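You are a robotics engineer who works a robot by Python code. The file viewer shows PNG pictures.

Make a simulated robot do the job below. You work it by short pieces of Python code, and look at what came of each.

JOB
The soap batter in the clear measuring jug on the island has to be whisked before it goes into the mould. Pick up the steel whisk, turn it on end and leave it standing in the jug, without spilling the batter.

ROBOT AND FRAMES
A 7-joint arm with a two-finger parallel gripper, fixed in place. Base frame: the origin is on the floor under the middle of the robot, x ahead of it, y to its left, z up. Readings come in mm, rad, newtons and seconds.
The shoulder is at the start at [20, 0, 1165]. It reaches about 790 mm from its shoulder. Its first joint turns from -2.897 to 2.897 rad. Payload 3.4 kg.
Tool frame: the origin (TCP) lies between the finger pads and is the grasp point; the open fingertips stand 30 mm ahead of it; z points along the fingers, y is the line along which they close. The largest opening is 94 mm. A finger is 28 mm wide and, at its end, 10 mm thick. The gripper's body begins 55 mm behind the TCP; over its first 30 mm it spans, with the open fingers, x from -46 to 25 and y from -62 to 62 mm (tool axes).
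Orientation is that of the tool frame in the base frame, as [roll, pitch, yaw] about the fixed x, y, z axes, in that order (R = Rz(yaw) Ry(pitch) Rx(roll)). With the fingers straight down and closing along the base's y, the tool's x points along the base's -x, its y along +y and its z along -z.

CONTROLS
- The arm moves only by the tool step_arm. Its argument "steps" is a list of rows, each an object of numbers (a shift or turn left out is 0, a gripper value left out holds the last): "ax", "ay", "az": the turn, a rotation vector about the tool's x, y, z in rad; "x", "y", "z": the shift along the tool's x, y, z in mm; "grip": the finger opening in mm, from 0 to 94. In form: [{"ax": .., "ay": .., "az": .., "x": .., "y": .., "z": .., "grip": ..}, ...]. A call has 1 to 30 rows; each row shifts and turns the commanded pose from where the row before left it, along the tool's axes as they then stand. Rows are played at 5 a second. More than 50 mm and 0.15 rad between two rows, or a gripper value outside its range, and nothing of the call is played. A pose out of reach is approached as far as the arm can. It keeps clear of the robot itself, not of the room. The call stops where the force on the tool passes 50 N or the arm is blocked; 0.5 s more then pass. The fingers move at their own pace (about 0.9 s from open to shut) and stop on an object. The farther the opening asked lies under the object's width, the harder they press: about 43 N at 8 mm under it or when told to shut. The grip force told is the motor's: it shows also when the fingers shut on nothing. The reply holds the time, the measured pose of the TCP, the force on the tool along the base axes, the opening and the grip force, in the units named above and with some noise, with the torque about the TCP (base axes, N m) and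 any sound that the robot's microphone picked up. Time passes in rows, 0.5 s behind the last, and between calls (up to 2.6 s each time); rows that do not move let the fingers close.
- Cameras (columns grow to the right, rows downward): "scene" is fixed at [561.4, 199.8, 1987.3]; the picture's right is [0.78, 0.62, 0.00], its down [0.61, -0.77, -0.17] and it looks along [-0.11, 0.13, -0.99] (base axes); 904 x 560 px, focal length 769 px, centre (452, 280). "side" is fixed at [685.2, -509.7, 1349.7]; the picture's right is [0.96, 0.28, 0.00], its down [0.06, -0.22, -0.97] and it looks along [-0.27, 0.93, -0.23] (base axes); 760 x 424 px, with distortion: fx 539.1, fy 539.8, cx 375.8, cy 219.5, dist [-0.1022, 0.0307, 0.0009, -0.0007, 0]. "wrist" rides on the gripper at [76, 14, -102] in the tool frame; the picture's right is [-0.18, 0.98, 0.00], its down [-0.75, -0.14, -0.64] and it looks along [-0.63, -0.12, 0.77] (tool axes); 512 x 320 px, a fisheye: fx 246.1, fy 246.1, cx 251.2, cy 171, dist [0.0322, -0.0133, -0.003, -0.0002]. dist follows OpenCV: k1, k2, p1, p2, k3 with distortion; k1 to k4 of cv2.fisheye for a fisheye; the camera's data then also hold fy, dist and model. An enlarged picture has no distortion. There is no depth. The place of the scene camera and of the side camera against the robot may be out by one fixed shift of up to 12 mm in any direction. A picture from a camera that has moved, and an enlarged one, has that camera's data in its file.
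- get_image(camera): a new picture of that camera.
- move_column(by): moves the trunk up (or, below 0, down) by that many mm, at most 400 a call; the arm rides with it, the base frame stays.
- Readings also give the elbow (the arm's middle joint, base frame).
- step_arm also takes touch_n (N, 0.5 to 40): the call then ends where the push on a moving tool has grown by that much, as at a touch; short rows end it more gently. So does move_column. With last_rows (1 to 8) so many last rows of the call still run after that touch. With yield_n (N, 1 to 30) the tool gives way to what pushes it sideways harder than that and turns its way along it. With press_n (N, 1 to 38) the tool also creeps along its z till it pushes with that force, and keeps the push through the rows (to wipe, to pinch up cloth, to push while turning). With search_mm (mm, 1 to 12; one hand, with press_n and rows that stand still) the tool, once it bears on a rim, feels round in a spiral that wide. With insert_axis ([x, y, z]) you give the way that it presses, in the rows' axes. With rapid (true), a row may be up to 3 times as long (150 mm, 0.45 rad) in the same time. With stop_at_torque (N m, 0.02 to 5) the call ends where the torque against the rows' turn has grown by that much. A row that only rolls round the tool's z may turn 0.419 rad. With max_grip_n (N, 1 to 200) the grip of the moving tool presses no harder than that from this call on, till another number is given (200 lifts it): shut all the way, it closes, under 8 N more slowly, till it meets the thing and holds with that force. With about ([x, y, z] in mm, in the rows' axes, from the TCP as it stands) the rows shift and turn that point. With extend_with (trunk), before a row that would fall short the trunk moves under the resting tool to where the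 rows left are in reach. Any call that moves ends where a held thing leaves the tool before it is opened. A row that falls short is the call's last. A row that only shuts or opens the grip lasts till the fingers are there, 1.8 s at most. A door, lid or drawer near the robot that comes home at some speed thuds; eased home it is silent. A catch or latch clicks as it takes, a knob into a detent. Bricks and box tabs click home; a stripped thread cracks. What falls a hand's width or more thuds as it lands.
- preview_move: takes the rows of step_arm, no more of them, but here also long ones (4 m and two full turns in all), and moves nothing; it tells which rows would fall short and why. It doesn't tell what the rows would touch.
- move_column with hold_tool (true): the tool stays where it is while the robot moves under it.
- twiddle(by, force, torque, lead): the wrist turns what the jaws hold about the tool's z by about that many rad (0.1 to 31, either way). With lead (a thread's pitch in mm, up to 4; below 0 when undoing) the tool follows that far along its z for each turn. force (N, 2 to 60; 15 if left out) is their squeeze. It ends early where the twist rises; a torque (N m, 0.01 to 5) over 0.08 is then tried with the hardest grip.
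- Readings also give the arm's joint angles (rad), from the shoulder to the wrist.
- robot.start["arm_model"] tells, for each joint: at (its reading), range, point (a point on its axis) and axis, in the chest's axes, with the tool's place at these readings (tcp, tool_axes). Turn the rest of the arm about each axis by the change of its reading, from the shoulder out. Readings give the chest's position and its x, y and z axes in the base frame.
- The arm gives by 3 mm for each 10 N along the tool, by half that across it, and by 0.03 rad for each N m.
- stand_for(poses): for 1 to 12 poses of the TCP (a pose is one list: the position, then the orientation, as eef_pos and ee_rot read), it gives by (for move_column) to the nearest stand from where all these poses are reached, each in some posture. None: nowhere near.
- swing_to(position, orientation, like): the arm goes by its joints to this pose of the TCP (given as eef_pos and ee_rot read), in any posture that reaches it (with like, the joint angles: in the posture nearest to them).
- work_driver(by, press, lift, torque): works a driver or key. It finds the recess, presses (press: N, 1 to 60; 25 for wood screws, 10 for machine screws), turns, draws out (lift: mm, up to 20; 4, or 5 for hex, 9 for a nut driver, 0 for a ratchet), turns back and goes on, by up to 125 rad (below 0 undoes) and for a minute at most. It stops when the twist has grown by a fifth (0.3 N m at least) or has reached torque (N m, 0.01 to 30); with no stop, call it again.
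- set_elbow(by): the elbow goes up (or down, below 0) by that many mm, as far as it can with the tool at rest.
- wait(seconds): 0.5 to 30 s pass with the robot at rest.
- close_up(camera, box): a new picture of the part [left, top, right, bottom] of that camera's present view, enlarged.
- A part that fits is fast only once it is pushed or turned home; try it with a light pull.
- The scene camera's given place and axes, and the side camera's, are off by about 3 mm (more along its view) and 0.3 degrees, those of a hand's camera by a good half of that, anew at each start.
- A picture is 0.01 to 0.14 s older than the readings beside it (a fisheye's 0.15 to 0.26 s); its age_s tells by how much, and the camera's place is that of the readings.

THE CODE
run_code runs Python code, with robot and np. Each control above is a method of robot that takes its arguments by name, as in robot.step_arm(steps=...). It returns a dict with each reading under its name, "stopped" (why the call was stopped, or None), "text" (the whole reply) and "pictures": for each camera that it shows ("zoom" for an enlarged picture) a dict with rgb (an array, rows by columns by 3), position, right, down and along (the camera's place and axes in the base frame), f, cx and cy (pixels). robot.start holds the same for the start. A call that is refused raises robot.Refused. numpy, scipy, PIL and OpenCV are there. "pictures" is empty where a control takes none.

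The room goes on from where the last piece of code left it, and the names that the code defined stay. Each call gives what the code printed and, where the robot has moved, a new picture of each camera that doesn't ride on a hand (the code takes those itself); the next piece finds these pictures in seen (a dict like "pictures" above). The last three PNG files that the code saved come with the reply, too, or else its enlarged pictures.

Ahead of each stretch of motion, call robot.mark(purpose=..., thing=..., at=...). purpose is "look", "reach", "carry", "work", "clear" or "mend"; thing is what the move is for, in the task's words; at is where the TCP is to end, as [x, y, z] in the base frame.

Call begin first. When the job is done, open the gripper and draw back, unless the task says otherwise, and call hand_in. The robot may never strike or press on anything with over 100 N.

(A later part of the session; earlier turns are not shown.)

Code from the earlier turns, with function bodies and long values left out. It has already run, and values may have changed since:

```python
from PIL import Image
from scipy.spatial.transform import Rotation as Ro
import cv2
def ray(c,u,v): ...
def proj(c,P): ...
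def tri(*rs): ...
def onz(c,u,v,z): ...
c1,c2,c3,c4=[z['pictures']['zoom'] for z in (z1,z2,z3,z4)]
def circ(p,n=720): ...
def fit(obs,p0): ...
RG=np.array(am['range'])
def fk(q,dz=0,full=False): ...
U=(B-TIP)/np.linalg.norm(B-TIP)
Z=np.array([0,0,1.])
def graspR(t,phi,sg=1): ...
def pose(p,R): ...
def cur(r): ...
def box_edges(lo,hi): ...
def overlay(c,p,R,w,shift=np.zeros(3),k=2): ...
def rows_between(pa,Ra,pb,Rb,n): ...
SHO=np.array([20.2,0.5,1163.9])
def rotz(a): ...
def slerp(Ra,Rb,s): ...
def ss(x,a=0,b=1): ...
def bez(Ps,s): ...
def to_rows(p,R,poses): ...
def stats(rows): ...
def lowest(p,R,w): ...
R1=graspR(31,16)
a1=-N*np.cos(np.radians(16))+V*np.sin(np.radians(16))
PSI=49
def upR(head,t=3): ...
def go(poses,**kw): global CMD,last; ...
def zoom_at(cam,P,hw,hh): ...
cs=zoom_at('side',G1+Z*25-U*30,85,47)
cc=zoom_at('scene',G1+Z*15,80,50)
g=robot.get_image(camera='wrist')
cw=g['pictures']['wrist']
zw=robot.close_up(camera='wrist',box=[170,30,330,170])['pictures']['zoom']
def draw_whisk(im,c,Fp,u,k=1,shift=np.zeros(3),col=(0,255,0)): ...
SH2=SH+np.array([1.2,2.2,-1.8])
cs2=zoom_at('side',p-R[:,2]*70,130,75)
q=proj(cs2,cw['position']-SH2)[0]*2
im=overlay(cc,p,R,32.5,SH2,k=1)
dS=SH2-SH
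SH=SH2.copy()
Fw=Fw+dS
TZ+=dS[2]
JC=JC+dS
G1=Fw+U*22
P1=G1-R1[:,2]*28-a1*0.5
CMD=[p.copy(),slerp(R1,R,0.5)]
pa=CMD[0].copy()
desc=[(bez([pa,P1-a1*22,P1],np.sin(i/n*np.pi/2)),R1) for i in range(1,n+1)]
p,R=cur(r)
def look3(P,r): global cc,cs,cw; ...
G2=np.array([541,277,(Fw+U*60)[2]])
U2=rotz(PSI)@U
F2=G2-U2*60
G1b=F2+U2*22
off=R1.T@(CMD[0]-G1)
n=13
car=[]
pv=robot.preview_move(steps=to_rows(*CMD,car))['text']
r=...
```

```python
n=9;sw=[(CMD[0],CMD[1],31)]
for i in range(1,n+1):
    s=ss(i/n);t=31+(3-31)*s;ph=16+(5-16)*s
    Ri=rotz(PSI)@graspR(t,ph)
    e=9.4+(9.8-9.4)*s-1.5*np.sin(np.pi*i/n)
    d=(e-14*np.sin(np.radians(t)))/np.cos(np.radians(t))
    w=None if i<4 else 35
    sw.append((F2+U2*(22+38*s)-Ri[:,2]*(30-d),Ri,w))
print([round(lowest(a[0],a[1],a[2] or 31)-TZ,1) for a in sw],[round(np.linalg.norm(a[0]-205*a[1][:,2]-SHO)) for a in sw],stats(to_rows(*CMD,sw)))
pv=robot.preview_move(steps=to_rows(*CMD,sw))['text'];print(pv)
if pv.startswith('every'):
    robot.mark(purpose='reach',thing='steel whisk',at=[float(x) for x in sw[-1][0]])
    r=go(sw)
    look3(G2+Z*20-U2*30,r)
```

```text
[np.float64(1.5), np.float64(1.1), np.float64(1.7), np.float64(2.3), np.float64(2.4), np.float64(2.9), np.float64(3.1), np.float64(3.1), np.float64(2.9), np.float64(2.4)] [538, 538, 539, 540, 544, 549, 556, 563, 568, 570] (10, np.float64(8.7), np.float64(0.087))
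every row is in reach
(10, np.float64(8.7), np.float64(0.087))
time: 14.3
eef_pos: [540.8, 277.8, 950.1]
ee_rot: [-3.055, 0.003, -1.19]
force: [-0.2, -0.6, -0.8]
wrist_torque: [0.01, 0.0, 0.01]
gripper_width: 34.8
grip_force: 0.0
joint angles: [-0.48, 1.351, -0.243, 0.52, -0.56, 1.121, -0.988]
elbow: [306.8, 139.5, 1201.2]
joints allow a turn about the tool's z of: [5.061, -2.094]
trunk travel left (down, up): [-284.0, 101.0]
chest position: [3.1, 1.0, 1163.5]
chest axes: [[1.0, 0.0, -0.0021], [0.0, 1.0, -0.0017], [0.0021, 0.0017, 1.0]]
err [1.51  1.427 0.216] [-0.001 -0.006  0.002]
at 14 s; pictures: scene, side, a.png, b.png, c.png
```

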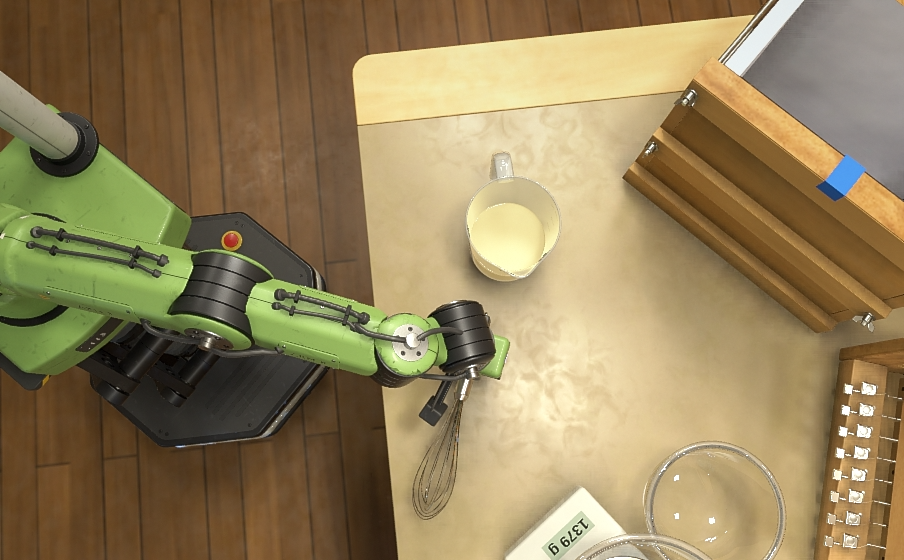

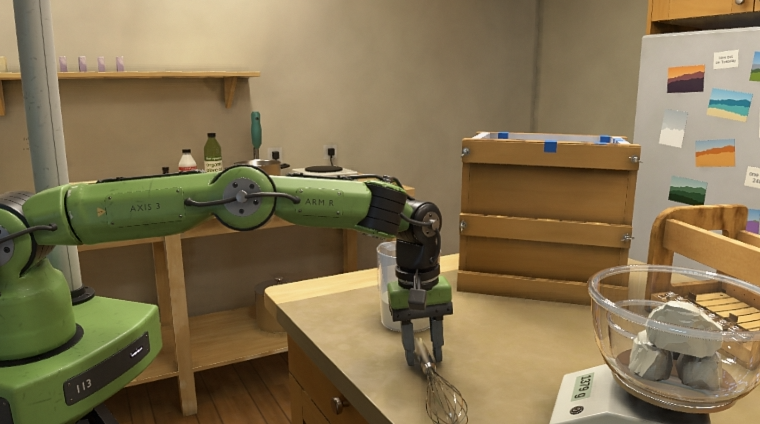

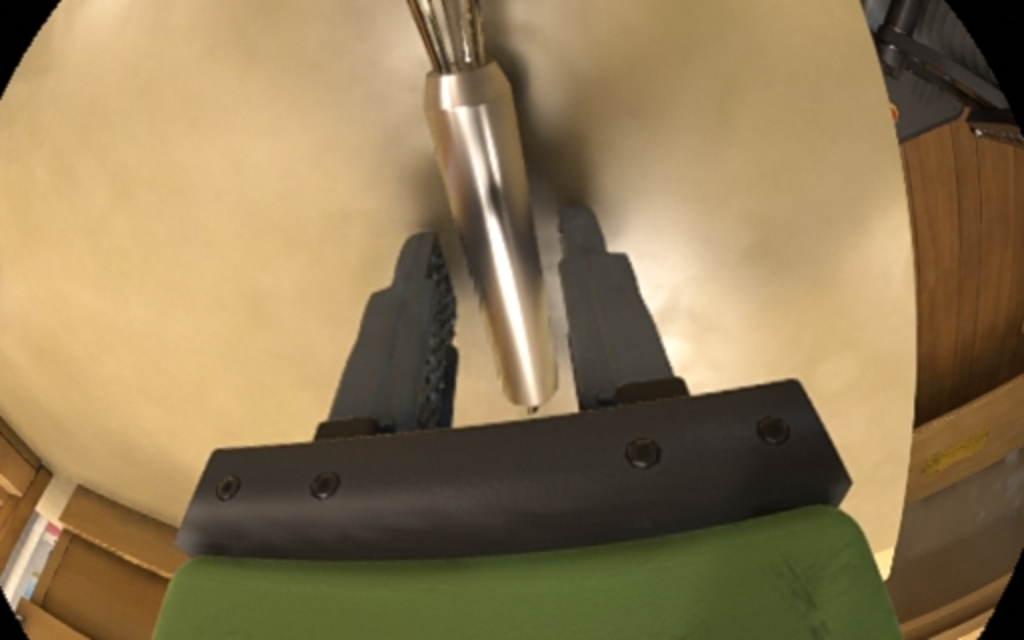

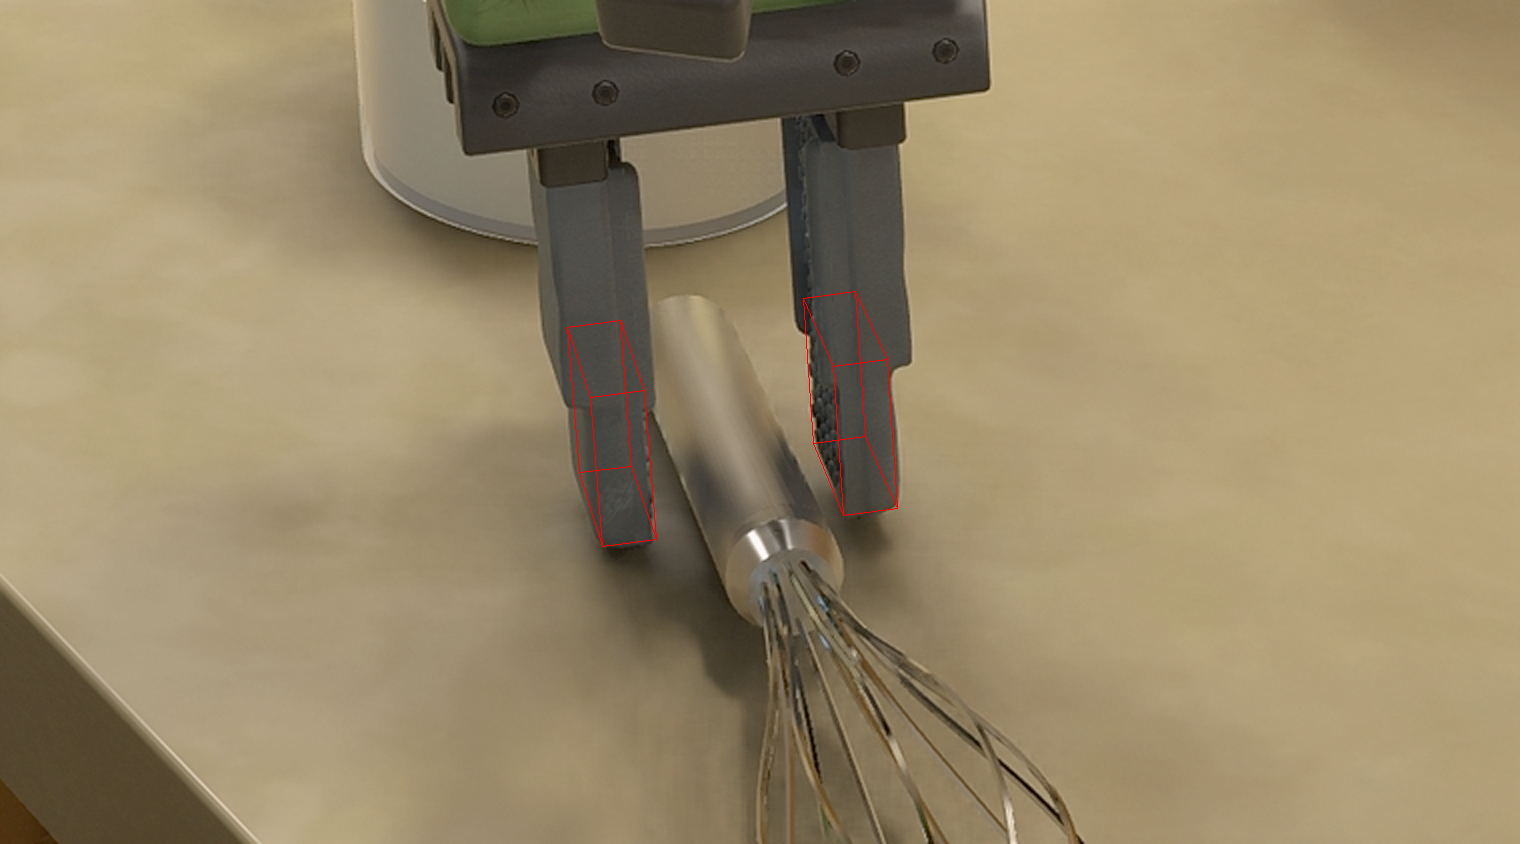

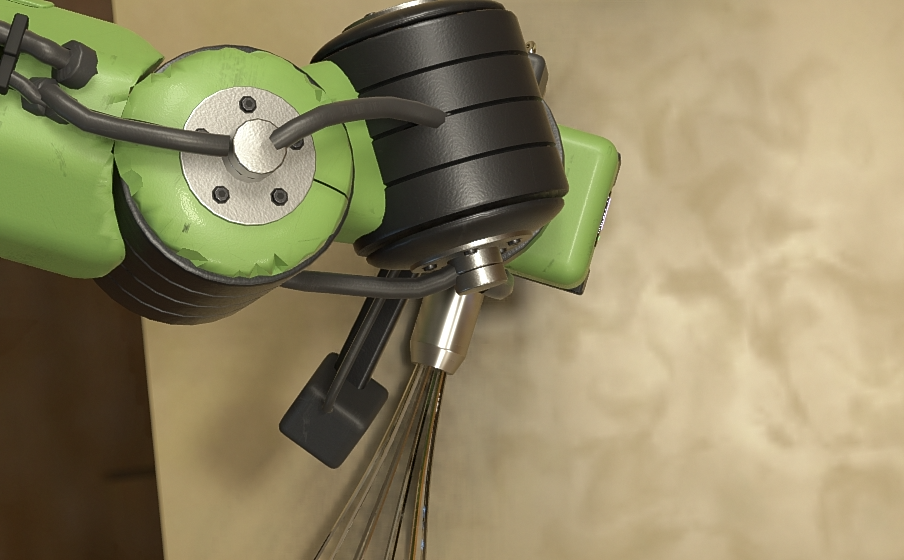

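```python
r=go([(CMD[0],CMD[1],8)])
p,R=cur(r)
cc=zoom_at('scene',F2-U2*70,130,80);im=np.ascontiguousarray(cc['rgb']).copy();draw_whisk(im,cc,F2,U2,1,SH)
for s_ in (-150,-155,-160):
    q=proj(cc,F2+U2*s_-SH)[0];cv2.circle(im,(int(round(q[0])),int(round(q[1]))),2,(255,0,0),-1)
Image.fromarray(im).save('a.png')
wg=robot.get_image(camera='wrist')['pictures']['wrist']
Gt=CMD[1].T@(G2-CMD[0]);Ut=CMD[1].T@U2;print(Gt,Ut)
sp=onz(c3,455,483,1066)+SH-JC;hd=onz(c3,385,42,1060)+SH-JC
print('spout',np.degrees(np.arctan2(sp[1],sp[0])),np.hypot(*sp[:2]),'handle',np.degrees(np.arctan2(hd[1],hd[0])),np.hypot(*hd[:2]))
RIMZ=1066+SH[2];HEAD=55
R3=upR(HEAD);Gtop=np.array([JC[0],JC[1],RIMZ+25+217])
def jugdist(P):
    rr=np.hypot(*(P-JC)[:2])-70;h=P[2]-RIMZ
    return np.hypot(max(rr,0),max(h,0))
n=22;up=[]
for i in range(1,n+1):
    x=i/n;s=ss(x)
    Gi=bez([G2,G2+np.array([-18,-12,170]),Gtop+np.array([30,-95,50]),Gtop],s)
    Ri=slerp(CMD[1],R3,ss(x,0.08,1.0));pi=Gi-Ri@Gt;up.append((pi,Ri))
    bal=Gi-Ri@Ut*188
    print(i,np.round(Gi),'balloon',np.round(bal),round(jugdist(bal)-29),'rear',round(jugdist(Gi+Ri@Ut*64)),'blk',round(jugdist(pi+Ri@np.array([-46,20,-55]))),'wrist',round(np.linalg.norm(pi-205*Ri[:,2]-SHO)))
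print(stats(to_rows(*CMD,up)),robot.preview_move(steps=to_rows(*CMD,up))['text'])
def ikpath(q,poses):
    q=np.array(q,float);out=[]
    for ps in poses:
        for it in range(30):
            p_,R_,P,A=fk(q,full=True)
            J=np.vstack([np.cross(A,p_-P).T/300,A.T]);e=np.r_[(ps[0]-p_)/300,Ro.from_matrix(ps[1]@R_.T).as_rotvec()]
            q=np.clip(q+0.4*J.T@np.linalg.solve(J@J.T+1e-4*np.eye(6),e),RG[:,0],RG[:,1])
        out.append(q.copy())
    return np.array(out)
print(ikpath(r['joint angles'],up)[1::2])
```

```text
(1, np.float64(0.0), np.float64(0.0))
time: 15.0
eef_pos: [540.2, 278.2, 950.4]
ee_rot: [-3.051, -0.01, -1.189]
force: [-0.7, -0.1, 0.1]
mean force: [0.0, 0.12, 0.05]
wrist_torque: [-0.01, -0.01, 0.01]
gripper_width: 19.6
grip_force: 43.2
joint angles: [-0.489, 1.349, -0.251, 0.522, -0.559, 1.121, -0.986]
elbow: [306.8, 145.2, 1203.4]
joints allow a turn about the tool's z of: [5.061, -2.094]
trunk travel left (down, up): [-284.0, 101.0]
chest position: [3.0, 1.1, 1163.5]
chest axes: [[1.0, 0.0, -0.002], [0.0, 1.0, -0.0017], [0.002, 0.0017, 1.0]]
err [0.91  1.827 0.516] [ 0.003  0.007 -0.   ]
[ 0.   -0.   20.92] [-0.999 -0.     0.052]
spout -44.422032009139656 71.06943370658767 handle 136.93883574145116 92.71720169943931
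1 [541. 277. 932.] balloon [610. 102. 942.] 252 rear 30 blk 51 wrist 570
2 [540. 276. 941.] balloon [609. 102. 951.] 253 rear 30 blk 51 wrist 569
3 [538. 276. 955.] balloon [606. 101. 963.] 253 rear 30 blk 53 wrist 565
4 [536. 276. 975.] balloon [602.  99. 976.] 252 rear 29 blk 55 wrist 560
5 [ 534.  276. 1000.] balloon [595.  99. 990.] 251 rear 28 blk 59 wrist 553
6 [ 532.  278. 1028.] balloon [ 587.  100. 1006.] 247 rear 26 blk 76 wrist 546
7 [ 529.  282. 1060.] balloon [ 578.  104. 1022.] 240 rear 26 blk 101 wrist 539
8 [ 526.  287. 1094.] balloon [ 568.  112. 1039.] 230 rear 56 blk 131 wrist 533
9 [ 523.  294. 1130.] balloon [ 558.  124. 1056.] 215 rear 96 blk 163 wrist 526
10 [ 519.  303. 1165.] balloon [ 547.  141. 1072.] 197 rear 136 blk 195 wrist 520
11 [ 516.  313. 1198.] balloon [ 536.  163. 1087.] 175 rear 176 blk 225 wrist 513
12 [ 512.  325. 1228.] balloon [ 527.  189. 1100.] 150 rear 212 blk 251 wrist 505
13 [ 508.  338. 1254.] balloon [ 517.  218. 1110.] 124 rear 244 blk 273 wrist 496
14 [ 504.  352. 1276.] balloon [ 509.  250. 1118.] 97 rear 269 blk 288 wrist 485
15 [ 500.  366. 1291.] balloon [ 502.  283. 1123.] 71 rear 288 blk 299 wrist 474
16 [ 496.  380. 1302.] balloon [ 496.  315. 1125.] 50 rear 301 blk 303 wrist 463
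17 [ 492.  393. 1307.] balloon [ 491.  346. 1125.] 37 rear 309 blk 304 wrist 452
18 [ 489.  405. 1309.] balloon [ 488.  373. 1123.] 34 rear 312 blk 300 wrist 444
19 [ 486.  415. 1307.] balloon [ 485.  397. 1120.] 31 rear 311 blk 295 wrist 438
20 [ 484.  423. 1305.] balloon [ 483.  414. 1117.] 28 rear 309 blk 290 wrist 434
21 [ 482.  428. 1303.] balloon [ 482.  425. 1115.] 26 rear 307 blk 286 wrist 432
22 [ 481.  429. 1302.] balloon [ 481.  429. 1114.] 25 rear 306 blk 284 wrist 431
(22, np.float64(34.9), np.float64(0.134)) every row is in reach
[[-0.477  1.335 -0.228  0.512 -0.556  1.154 -0.994]
 [-0.469  1.222 -0.254  0.641 -0.643  1.087 -0.931]
 [-0.438  1.063 -0.246  0.806 -0.727  0.982 -0.862]
 [-0.373  0.905 -0.178  0.938 -0.787  0.878 -0.778]
 [-0.301  0.766 -0.089  1.048 -0.828  0.74  -0.669]
 [-0.265  0.645 -0.031  1.179 -0.831  0.528 -0.569]
 [-0.277  0.55   0.003  1.345 -0.78   0.25  -0.504]
 [-0.324  0.5    0.04   1.509 -0.695 -0.059 -0.462]
 [-0.385  0.503  0.084  1.631 -0.604 -0.354 -0.426]
 [-0.436  0.536  0.121  1.694 -0.531 -0.572 -0.393]
 [-0.456  0.556  0.136  1.711 -0.501 -0.655 -0.378]]
at 15 s; pictures: scene, side, a.png
```

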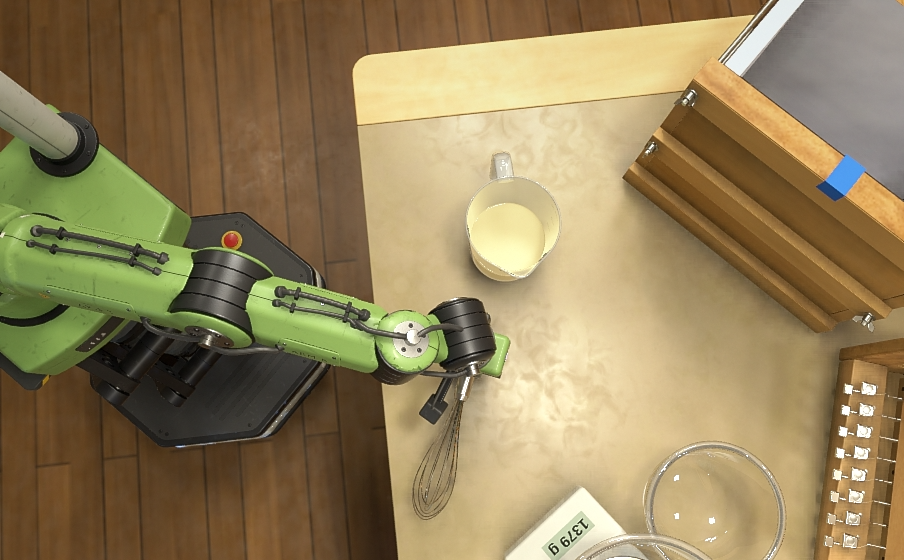

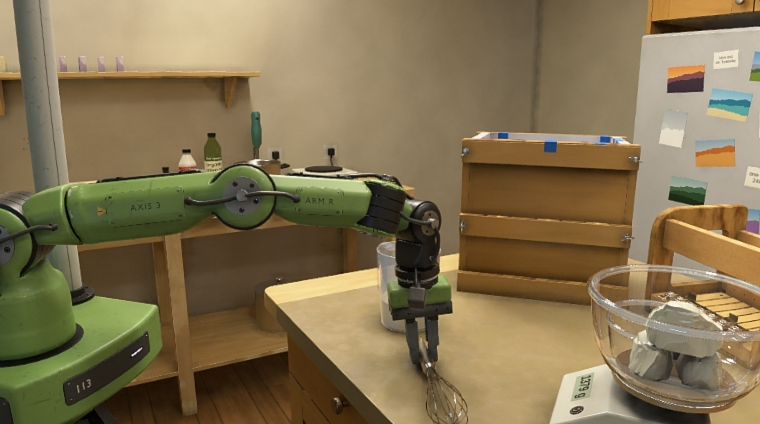

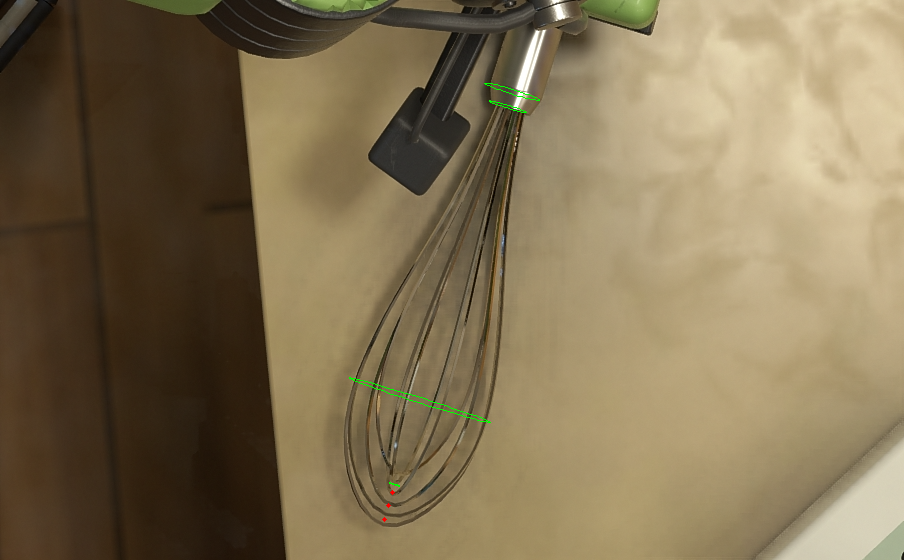

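```python
LT=222.5;HEAD=50
R3=upR(HEAD);Gtop=np.array([JC[0],JC[1],RIMZ+25+LT])
n=22;up=[]
for i in range(1,n+1):
    x=i/n;s=ss(x)
    Gi=bez([G2,G2+np.array([-18,-12,170]),Gtop+np.array([30,-95,45]),Gtop],s)
    Ri=slerp(CMD[1],R3,ss(x,0.08,1.0));up.append((Gi-Ri@Gt,Ri))
pv=robot.preview_move(steps=to_rows(*CMD,up))['text'];print(pv)
if pv.startswith('every'):
    robot.mark(purpose='carry',thing='steel whisk',at=[float(x) for x in up[-1][0]])
    r=go(up)
    p,R=cur(r);Gn=p+R@Gt;Un=R@Ut
    cs=zoom_at('side',JC+Z*220,240,134);cc=zoom_at('scene',JC+Z*220,140,87)
    im=overlay(cs,p,R,20,SH);draw_whisk(im,cs,Gn-Un*60,Un,2,SH);Image.fromarray(im).save('a.png')
    im=overlay(cc,p,R,20,SH,k=1);draw_whisk(im,cc,Gn-Un*60,Un,1,SH);Image.fromarray(im).save('b.png')
    cw=robot.get_image(camera='wrist')['pictures']['wrist']
    Image.fromarray(np.hstack([wg['rgb'],cw['rgb']])).save('c.png')
```

```text
every row is in reach
(22, np.float64(35.1), np.float64(0.136))
time: 19.7
eef_pos: [466.3, 414.8, 1306.5]
ee_rot: [-0.121, 1.517, 0.753]
force: [0.2, -0.5, -0.6]
wrist_torque: [-0.04, -0.03, 0.0]
gripper_width: 19.7
grip_force: 42.8
joint angles: [-0.62, 0.504, 0.01, 1.754, -0.332, -0.719, -0.22]
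elbow: [168.4, 109.8, 1429.0]
joints allow a turn about the tool's z of: [4.712, -5.934]
trunk travel left (down, up): [-284.0, 101.0]
chest position: [0.7, 2.2, 1164.0]
chest axes: [[1.0, 0.0, -0.0014], [0.0, 1.0, -0.0018], [0.0014, 0.0018, 1.0]]
err [-1.722  1.452 -0.039] [-0.002 -0.001 -0.006]
at 20 s; pictures: scene, side, a.png, b.png, c.png
```

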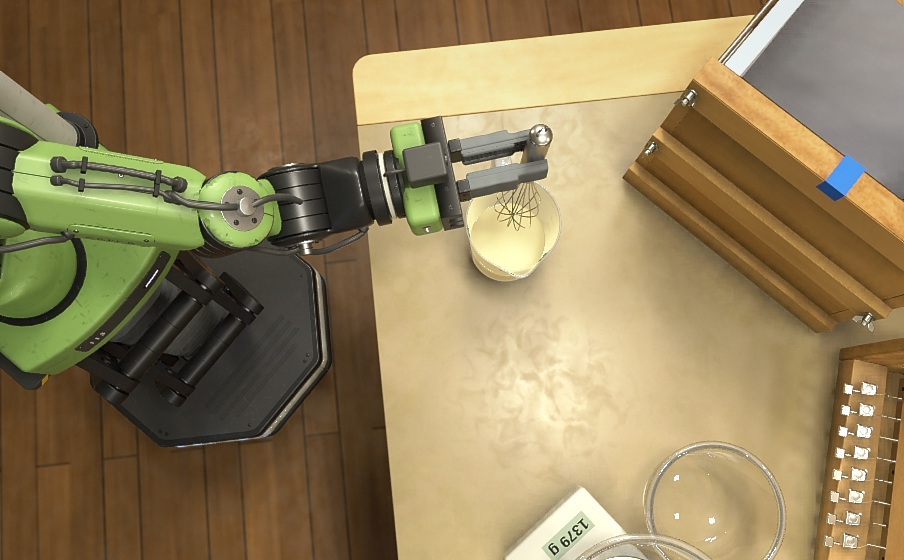

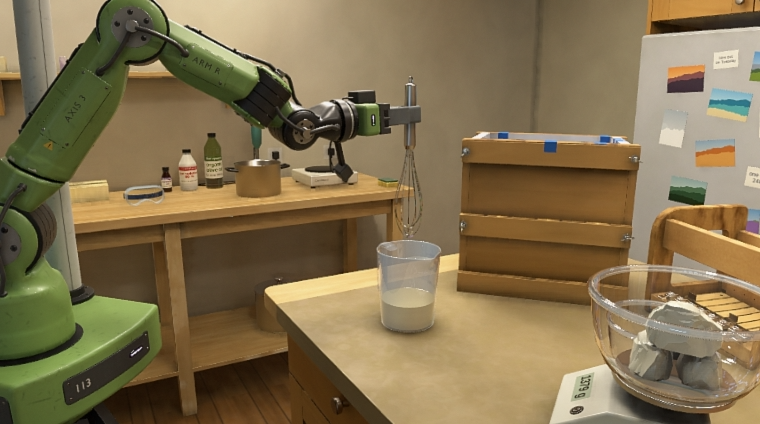

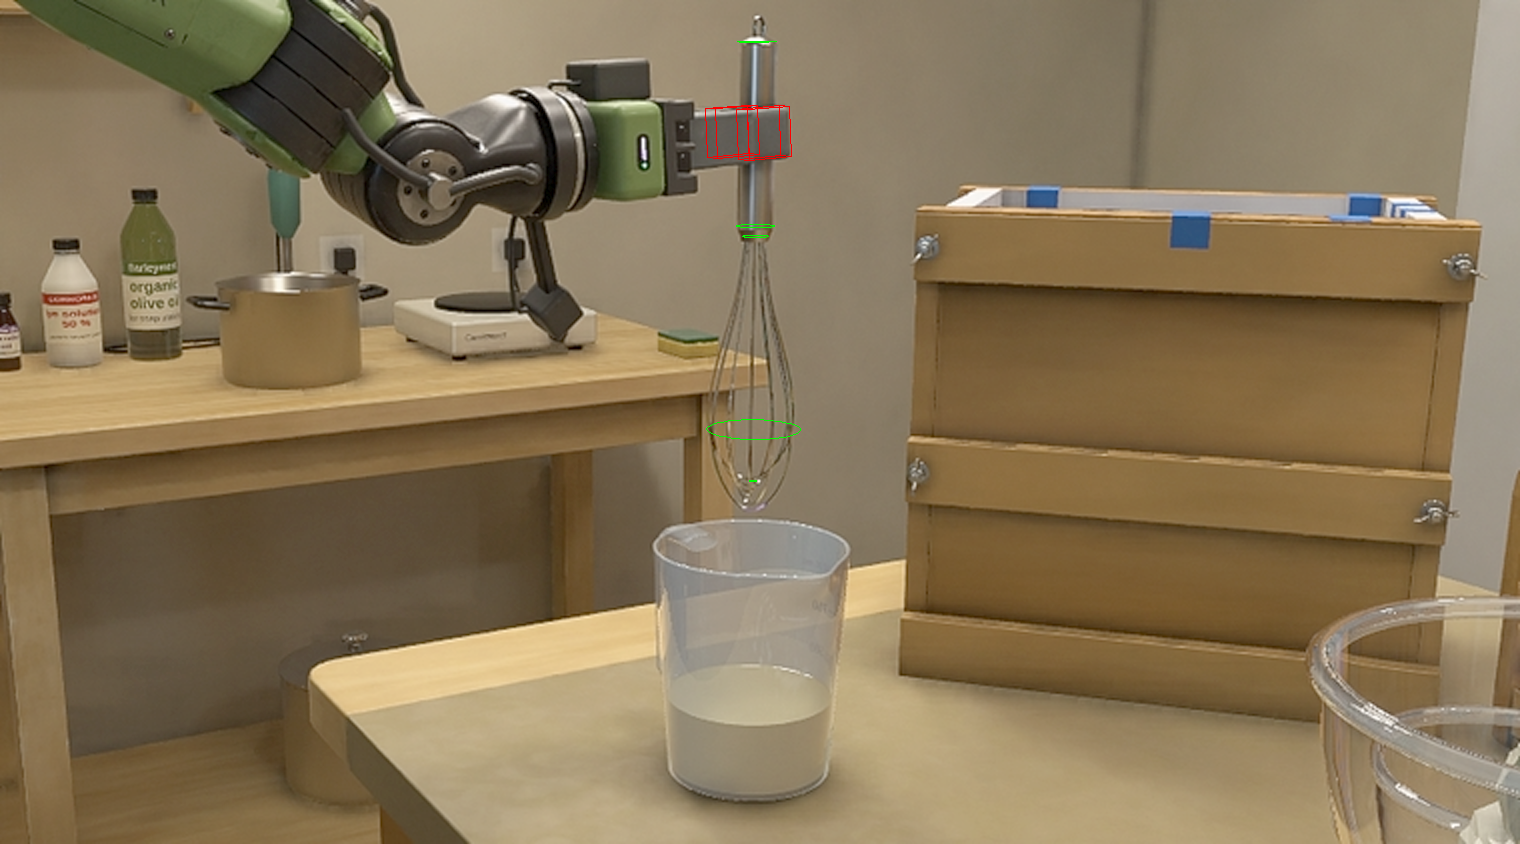

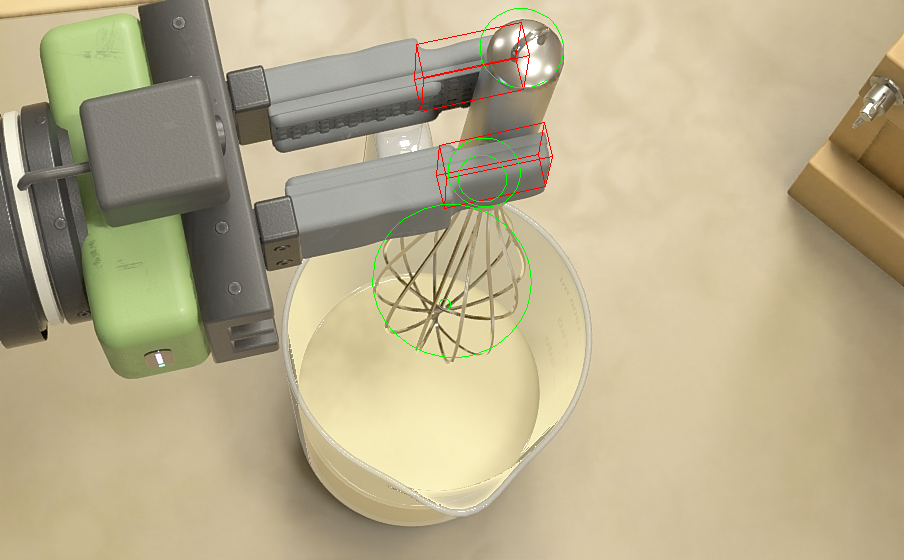

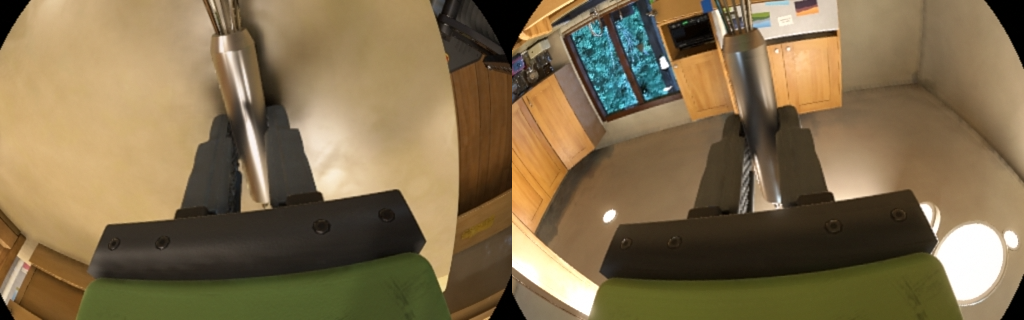

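```python
tipm=Gn-Un*LT
ct=zoom_at('side',tipm+Z*15,64,36);cu=zoom_at('scene',tipm,76,47)
print('top',tri(ray(cs,758/2,42/2),ray(cc,526,55))[0]+SH,Gn+Un*51)
for c,f in ((ct,'a.png'),(cu,'b.png')):
    im=np.ascontiguousarray(c['rgb']).copy();q=proj(c,tipm-SH)[0];print(q)
    cv2.circle(im,(int(round(q[0])),int(round(q[1]))),2,(255,0,0),-1)
    cv2.polylines(im,[np.round(proj(c,circ([JC[0],JC[1],RIMZ,58.7],90)-SH)).astype(np.int32)],True,(0,255,0),1)
    Image.fromarray(im).save(f)
print(tipm,JC)
```

```text
top [ 480.92   430.184 1357.136] [ 479.416  430.995 1358.616]
[379.211 257.029]
[455.604 284.842]
[ 480.96   430.074 1085.121] [481.451 429.352 915.134]
at 20 s; pictures: a.png, b.png
```

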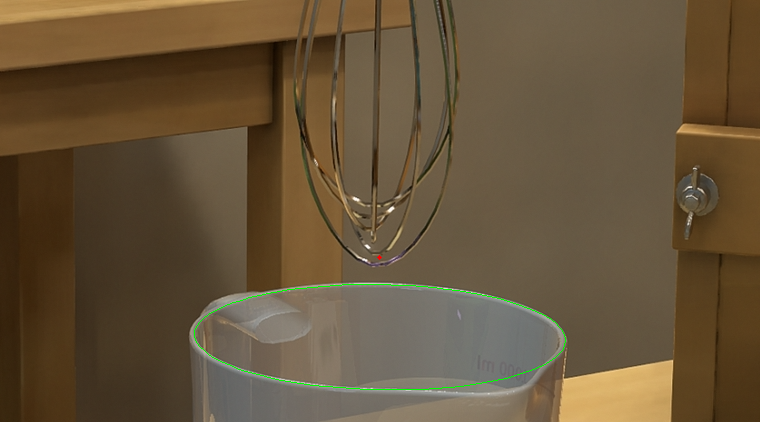

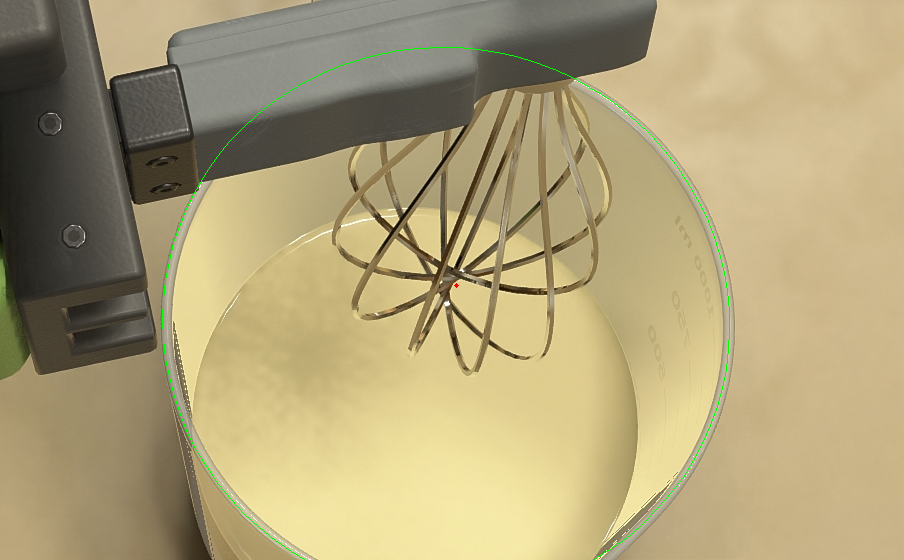

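```python
tipw=tri(ray(ct,375,267),ray(cu,442,296));print(tipw[0]+SH,tipw[1]);tipw=tipw[0]+SH
topw=tri(ray(cs,758/2,42/2),ray(cc,526,55))[0]+SH
Uw=(topw-tipw)/np.linalg.norm(topw-tipw);print(Uw,np.linalg.norm(topw-tipw))
RT=12
Ct=CMD[1].T@(tipw+Uw*RT-CMD[0]);Ut2=CMD[1].T@Uw
LD=np.array([np.cos(np.radians(138)),np.sin(np.radians(138)),0])
prof=np.array([(0,0),(3,8),(10,14),(20,19.5),(35,24.5),(55,27),(80,22),(110,14.5),(140,8.5),(161,5.5),(163,7.5),(169,11),(274,11)])
def rimgap(p,R):
    u=R@Ut2;t=p+R@Ct-u*RT;Q=circ([JC[0],JC[1],RIMZ,58.7],360)-t
    a=Q@u;rad=np.linalg.norm(Q-np.outer(a,u),axis=1)
    ls=np.arange(0,274.);pr=np.interp(ls,*prof.T)
    D=np.hypot(a[:,None]-ls,rad[:,None]-pr);i=np.unravel_index(D.argmin(),D.shape)
    return round(D.min()-1.3,1),int(ls[i[1]])
Rtop=CMD[1].copy();C0=tipw+Uw*RT
def leanR(l):
    u=Z*np.cos(np.radians(l))+LD*np.sin(np.radians(l));ax=np.cross(Uw,u)
    return Ro.from_rotvec(ax/np.linalg.norm(ax)*np.arccos(Uw@u)).as_matrix()@Rtop
Cf=JC+Z*(3+RT)-LD*1
for l in (19,20,21,22,23): print(l,rimgap(Cf-leanR(l)@Ct,leanR(l)))
n=16;dn=[]
for i in range(1,n+1):
    x=i/n;s=ss(x**0.85);Ri=slerp(Rtop,leanR(19.5),ss(x,0.15,1));Ci=C0*(1-s)+(Cf+Z*6)*s
    dn.append((Ci-Ri@Ct,Ri))
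print([rimgap(*d)[0] for d in dn]);print(ikpath(r['joint angles'],dn)[3::4])
pv=robot.preview_move(steps=to_rows(*CMD,dn))['text'];print(pv)
def lookjug(r):
    global cs,cc
    cs=zoom_at('side',JC+Z*135,170,95);cc=zoom_at('scene',JC+Z*150+LD*15,130,80)
    for c,f,k in ((cs,'a.png',2),(cc,'b.png',1)):
        im=cv2.resize(np.ascontiguousarray(c['rgb']),None,fx=k,fy=k,interpolation=cv2.INTER_CUBIC)
        for q in proj(c,circ([JC[0],JC[1],RIMZ,58.7],25)-SH)*k: cv2.circle(im,(int(round(q[0])),int(round(q[1]))),1,(0,255,0),-1)
        Image.fromarray(im).save(f)
if pv.startswith('every') and min(rimgap(*d)[0] for d in dn)>3:
    robot.mark(purpose='carry',thing='steel whisk',at=[float(x) for x in Cf-leanR(21)@Ct])
    r=go(dn);lookjug(r)
```

```text
[ 480.11  427.18 1082.52] [0.1, 0.1]
[0.003 0.011 1.   ] 274.633771015732
19 (np.float64(6.3), 153)
20 (np.float64(3.9), 154)
21 (np.float64(1.5), 154)
22 (np.float64(-1.0), 155)
23 (np.float64(-1.1), 155)
[np.float64(49.7), np.float64(45.7), np.float64(40.7), np.float64(36.4), np.float64(32.4), np.float64(29.8), np.float64(27.2), np.float64(27.0), np.float64(25.8), np.float64(23.9), np.float64(21.0), np.float64(17.1), np.float64(13.2), np.float64(9.8), np.float64(7.2), np.float64(6.3)]
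[[-0.62   0.576  0.004  1.786 -0.366 -0.81  -0.273]
 [-0.681  0.692 -0.01   1.844 -0.38  -0.985 -0.428]
 [-0.763  0.811 -0.019  1.863 -0.331 -1.134 -0.546]
 [-0.797  0.868 -0.007  1.86  -0.272 -1.192 -0.579]]
every row is in reach
(16, np.float64(16.5), np.float64(0.037))
time: 23.3
eef_pos: [415.0, 460.1, 1135.3]
ee_rot: [-1.431, 1.232, -0.545]
force: [0.6, 0.1, -0.9]
wrist_torque: [-0.01, 0.0, 0.03]
gripper_width: 19.7
grip_force: 43.0
joint angles: [-0.792, 0.864, 0.005, 1.874, -0.274, -1.203, -0.59]
elbow: [208.7, 193.4, 1347.2]
joints allow a turn about the tool's z of: [5.585, -5.061]
trunk travel left (down, up): [-284.0, 101.0]
chest position: [0.7, 2.5, 1164.0]
chest axes: [[1.0, 0.0, -0.0014], [0.0, 1.0, -0.002], [0.0014, 0.002, 1.0]]
err [-1.866  0.353 -0.988] [-0.001  0.     0.   ]
at 23 s; pictures: scene, side, a.png, b.png
```

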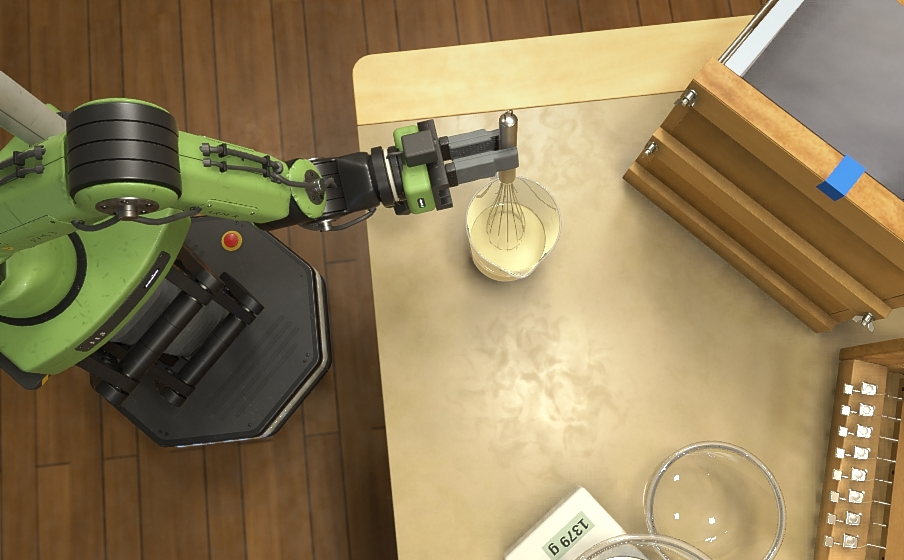

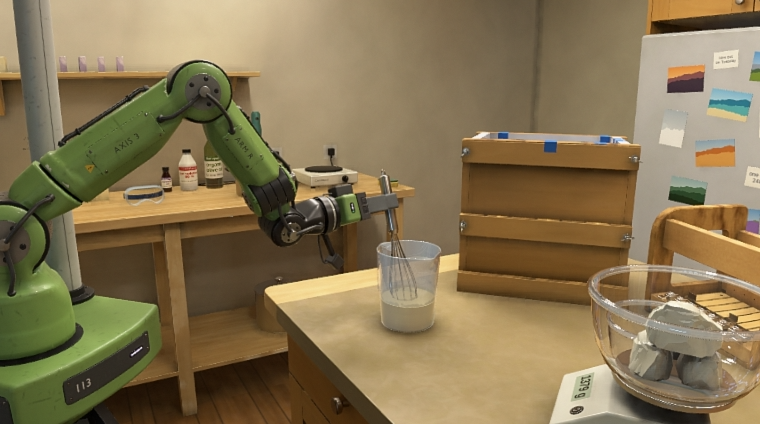

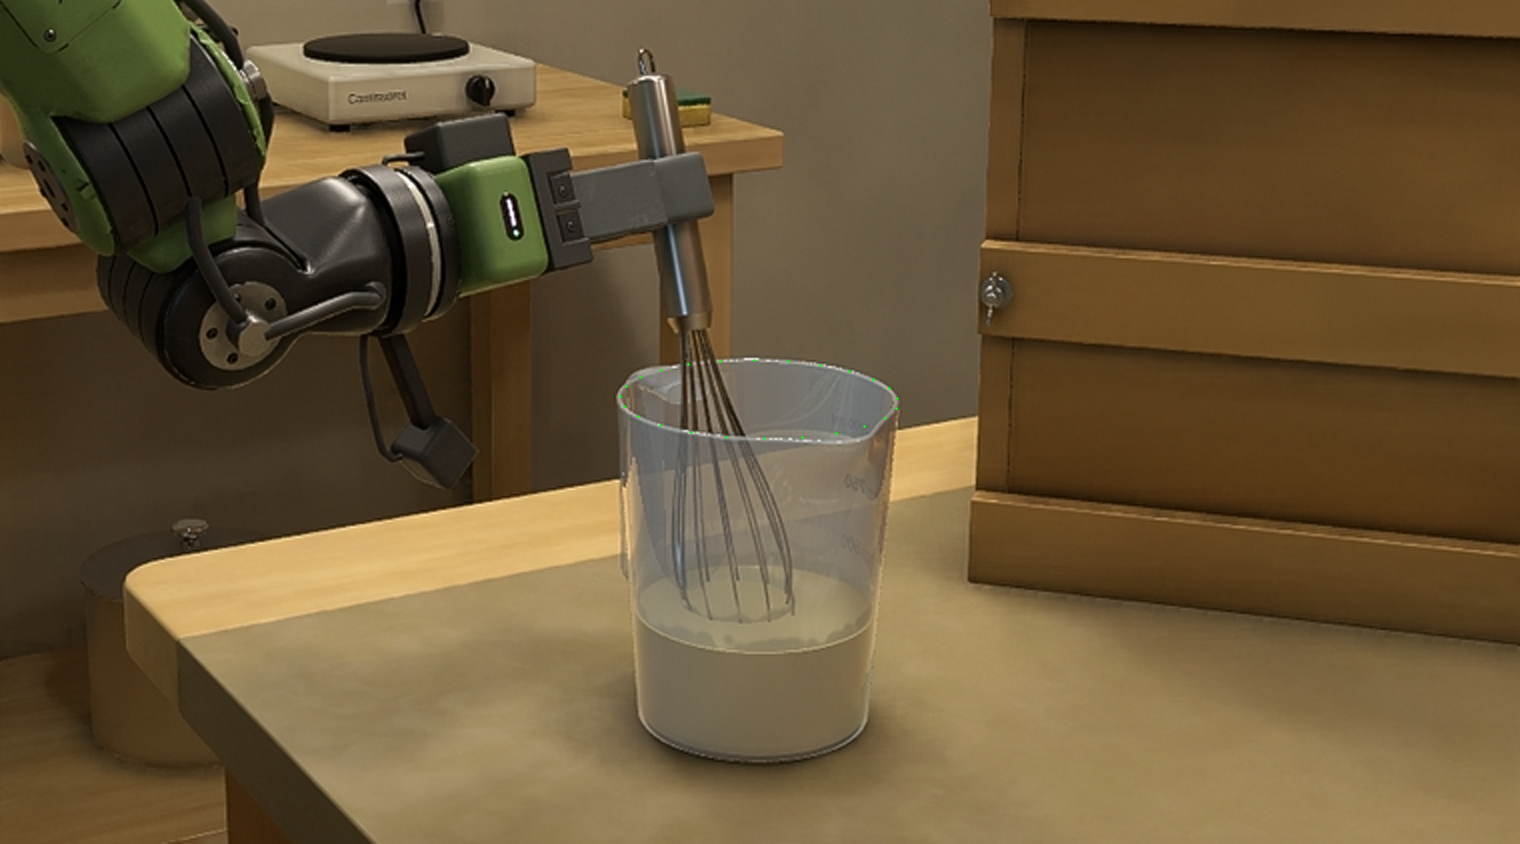

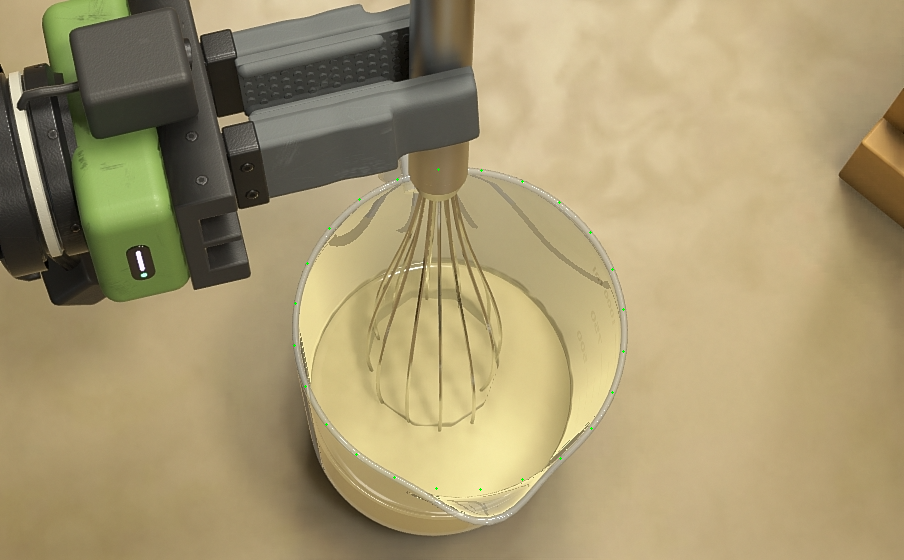

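```python
td=[]
for i in range(1,10):
    Ri=leanR(19.5+min(i,5)*0.24);td.append((Cf+Z*(6-0.9*i)-Ri@Ct,Ri))
robot.mark(purpose='carry',thing='steel whisk',at=[float(x) for x in Cf-leanR(20.7)@Ct])
r=go(td,touch_n=1.5);p,R=cur(r);print(p+R@Ct-JC,rimgap(p,R),np.degrees(np.arccos((R@Ut2)[2])));lookjug(r)
```

```text
(9, np.float64(1.5), np.float64(0.004))
time: 25.2
eef_pos: [413.1, 462.4, 1130.2]
ee_rot: [-1.443, 1.206, -0.558]
force: [0.0, -0.9, -1.5]
wrist_torque: [-0.05, -0.08, -0.05]
gripper_width: 19.7
grip_force: 43.6
joint angles: [-0.796, 0.874, 0.024, 1.871, -0.236, -1.213, -0.595]
elbow: [207.3, 191.4, 1343.0]
joints allow a turn about the tool's z of: [5.585, -5.061]
trunk travel left (down, up): [-285.0, 101.0]
chest position: [0.9, 2.4, 1164.0]
chest axes: [[1.0, 0.0, -0.0015], [0.0, 1.0, -0.002], [0.0015, 0.002, 1.0]]
stopped in row 7: the force on the tool changed by as much as was asked; the commanded pose now lies on the row's line, as far along as the tool got
err [-0.664 -0.14   3.507] [ 0.001  0.    -0.005]
[ 0.858 -1.583 16.811] (np.float64(2.5), 153) 21.010895693677988
at 25 s; pictures: scene, side, a.png, b.png
```

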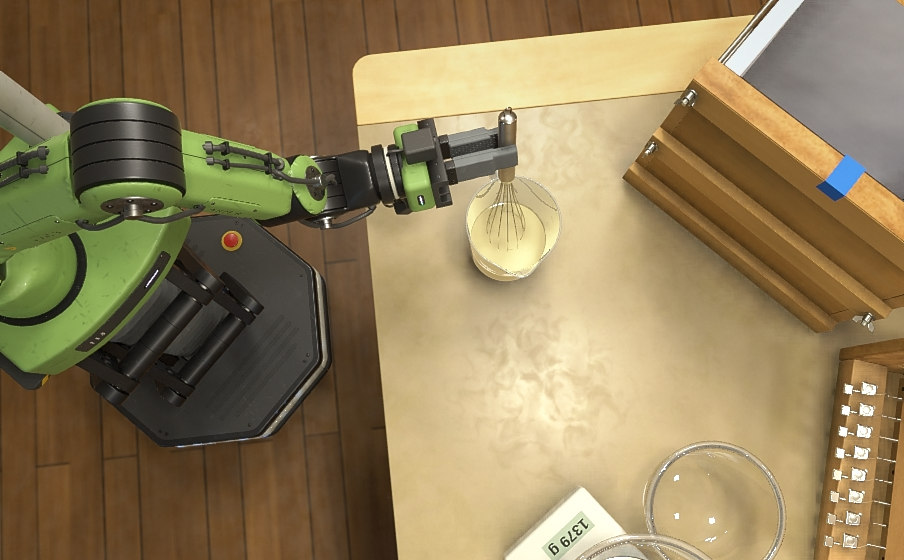

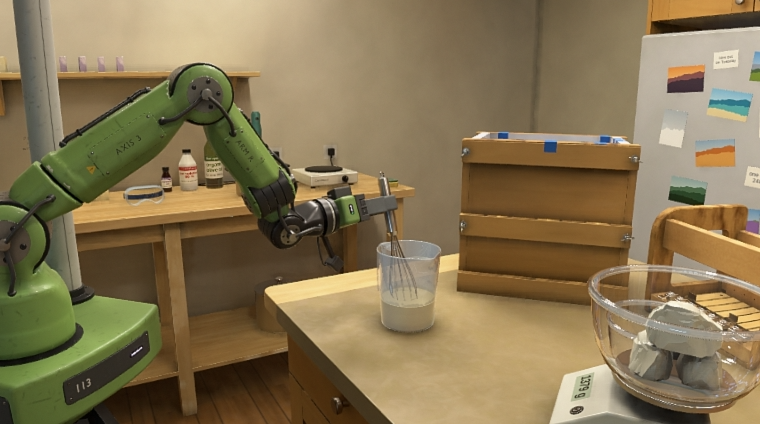

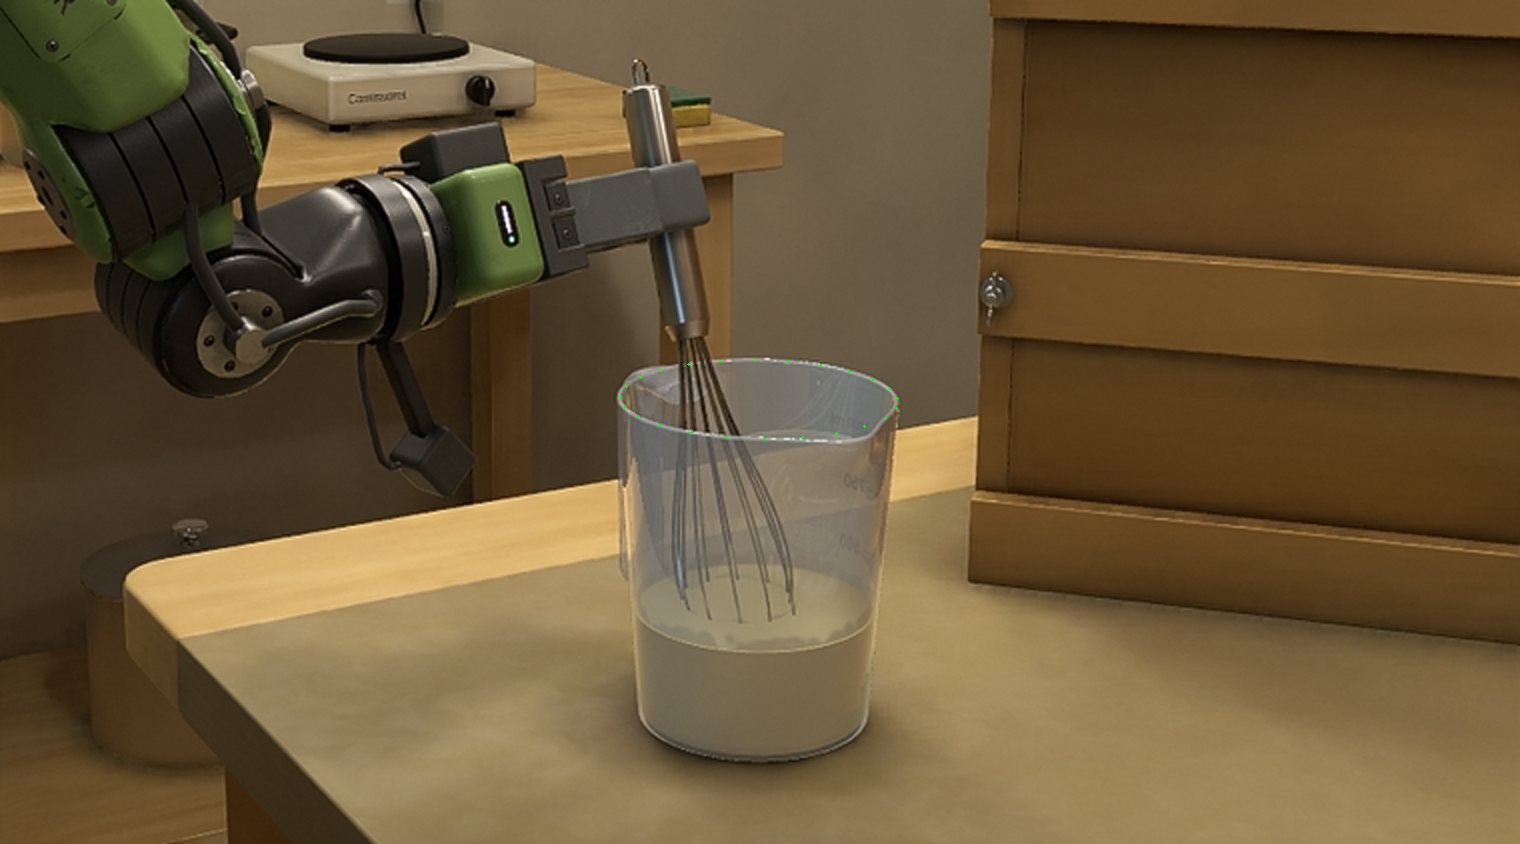

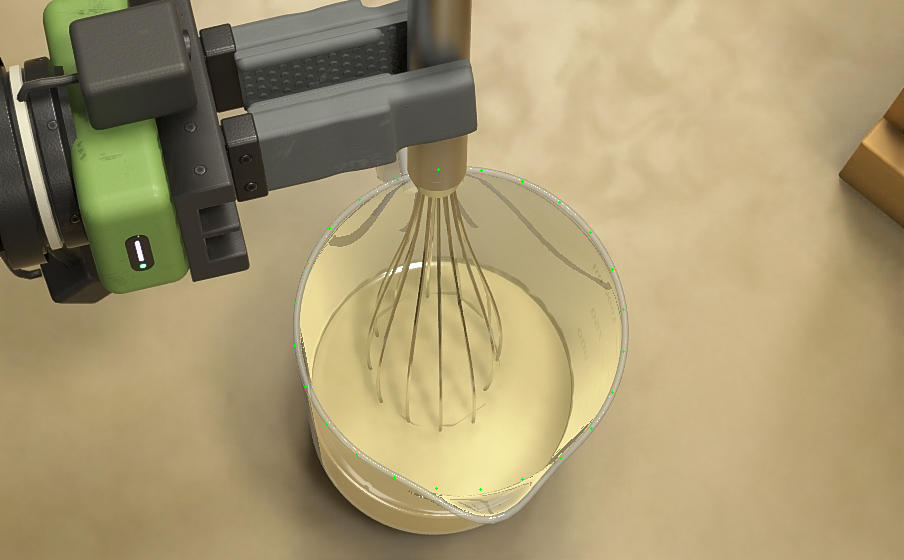

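```python
back=np.array([np.cos(np.radians(HEAD)),np.sin(np.radians(HEAD)),0])
Pend=p-back*105+Z*60
robot.mark(purpose='clear',thing='steel whisk',at=[float(x) for x in Pend])
r=go([(CMD[0],CMD[1],26),(CMD[0],CMD[1],38),(CMD[0],CMD[1],60)]);lookjug(r)
cw=robot.get_image(camera='wrist')['pictures']['wrist'];Image.fromarray(cw['rgb']).resize((1024,640)).save('c.png')
```

```text
(3, np.float64(0.0), np.float64(0.0))
time: 26.9
eef_pos: [413.0, 462.9, 1130.3]
ee_rot: [-1.444, 1.206, -0.556]
force: [-0.2, 0.4, -0.5]
mean force: [0.02, 0.02, -0.36]
wrist_torque: [-0.01, -0.01, -0.03]
gripper_width: 59.9
grip_force: 0.0
joint angles: [-0.803, 0.876, 0.005, 1.869, -0.258, -1.211, -0.604]
elbow: [207.0, 193.1, 1343.2]
joints allow a turn about the tool's z of: [5.585, -5.061]
trunk travel left (down, up): [-285.0, 101.0]
chest position: [0.5, 2.5, 1164.0]
chest axes: [[1.0, 0.0, -0.0012], [0.0, 1.0, -0.0021], [0.0012, 0.0021, 1.0]]
err [-0.1  0.5  0.1] [-0.003 -0.001  0.   ]
at 28 s; pictures: scene, side, a.png, b.png, c.png
```

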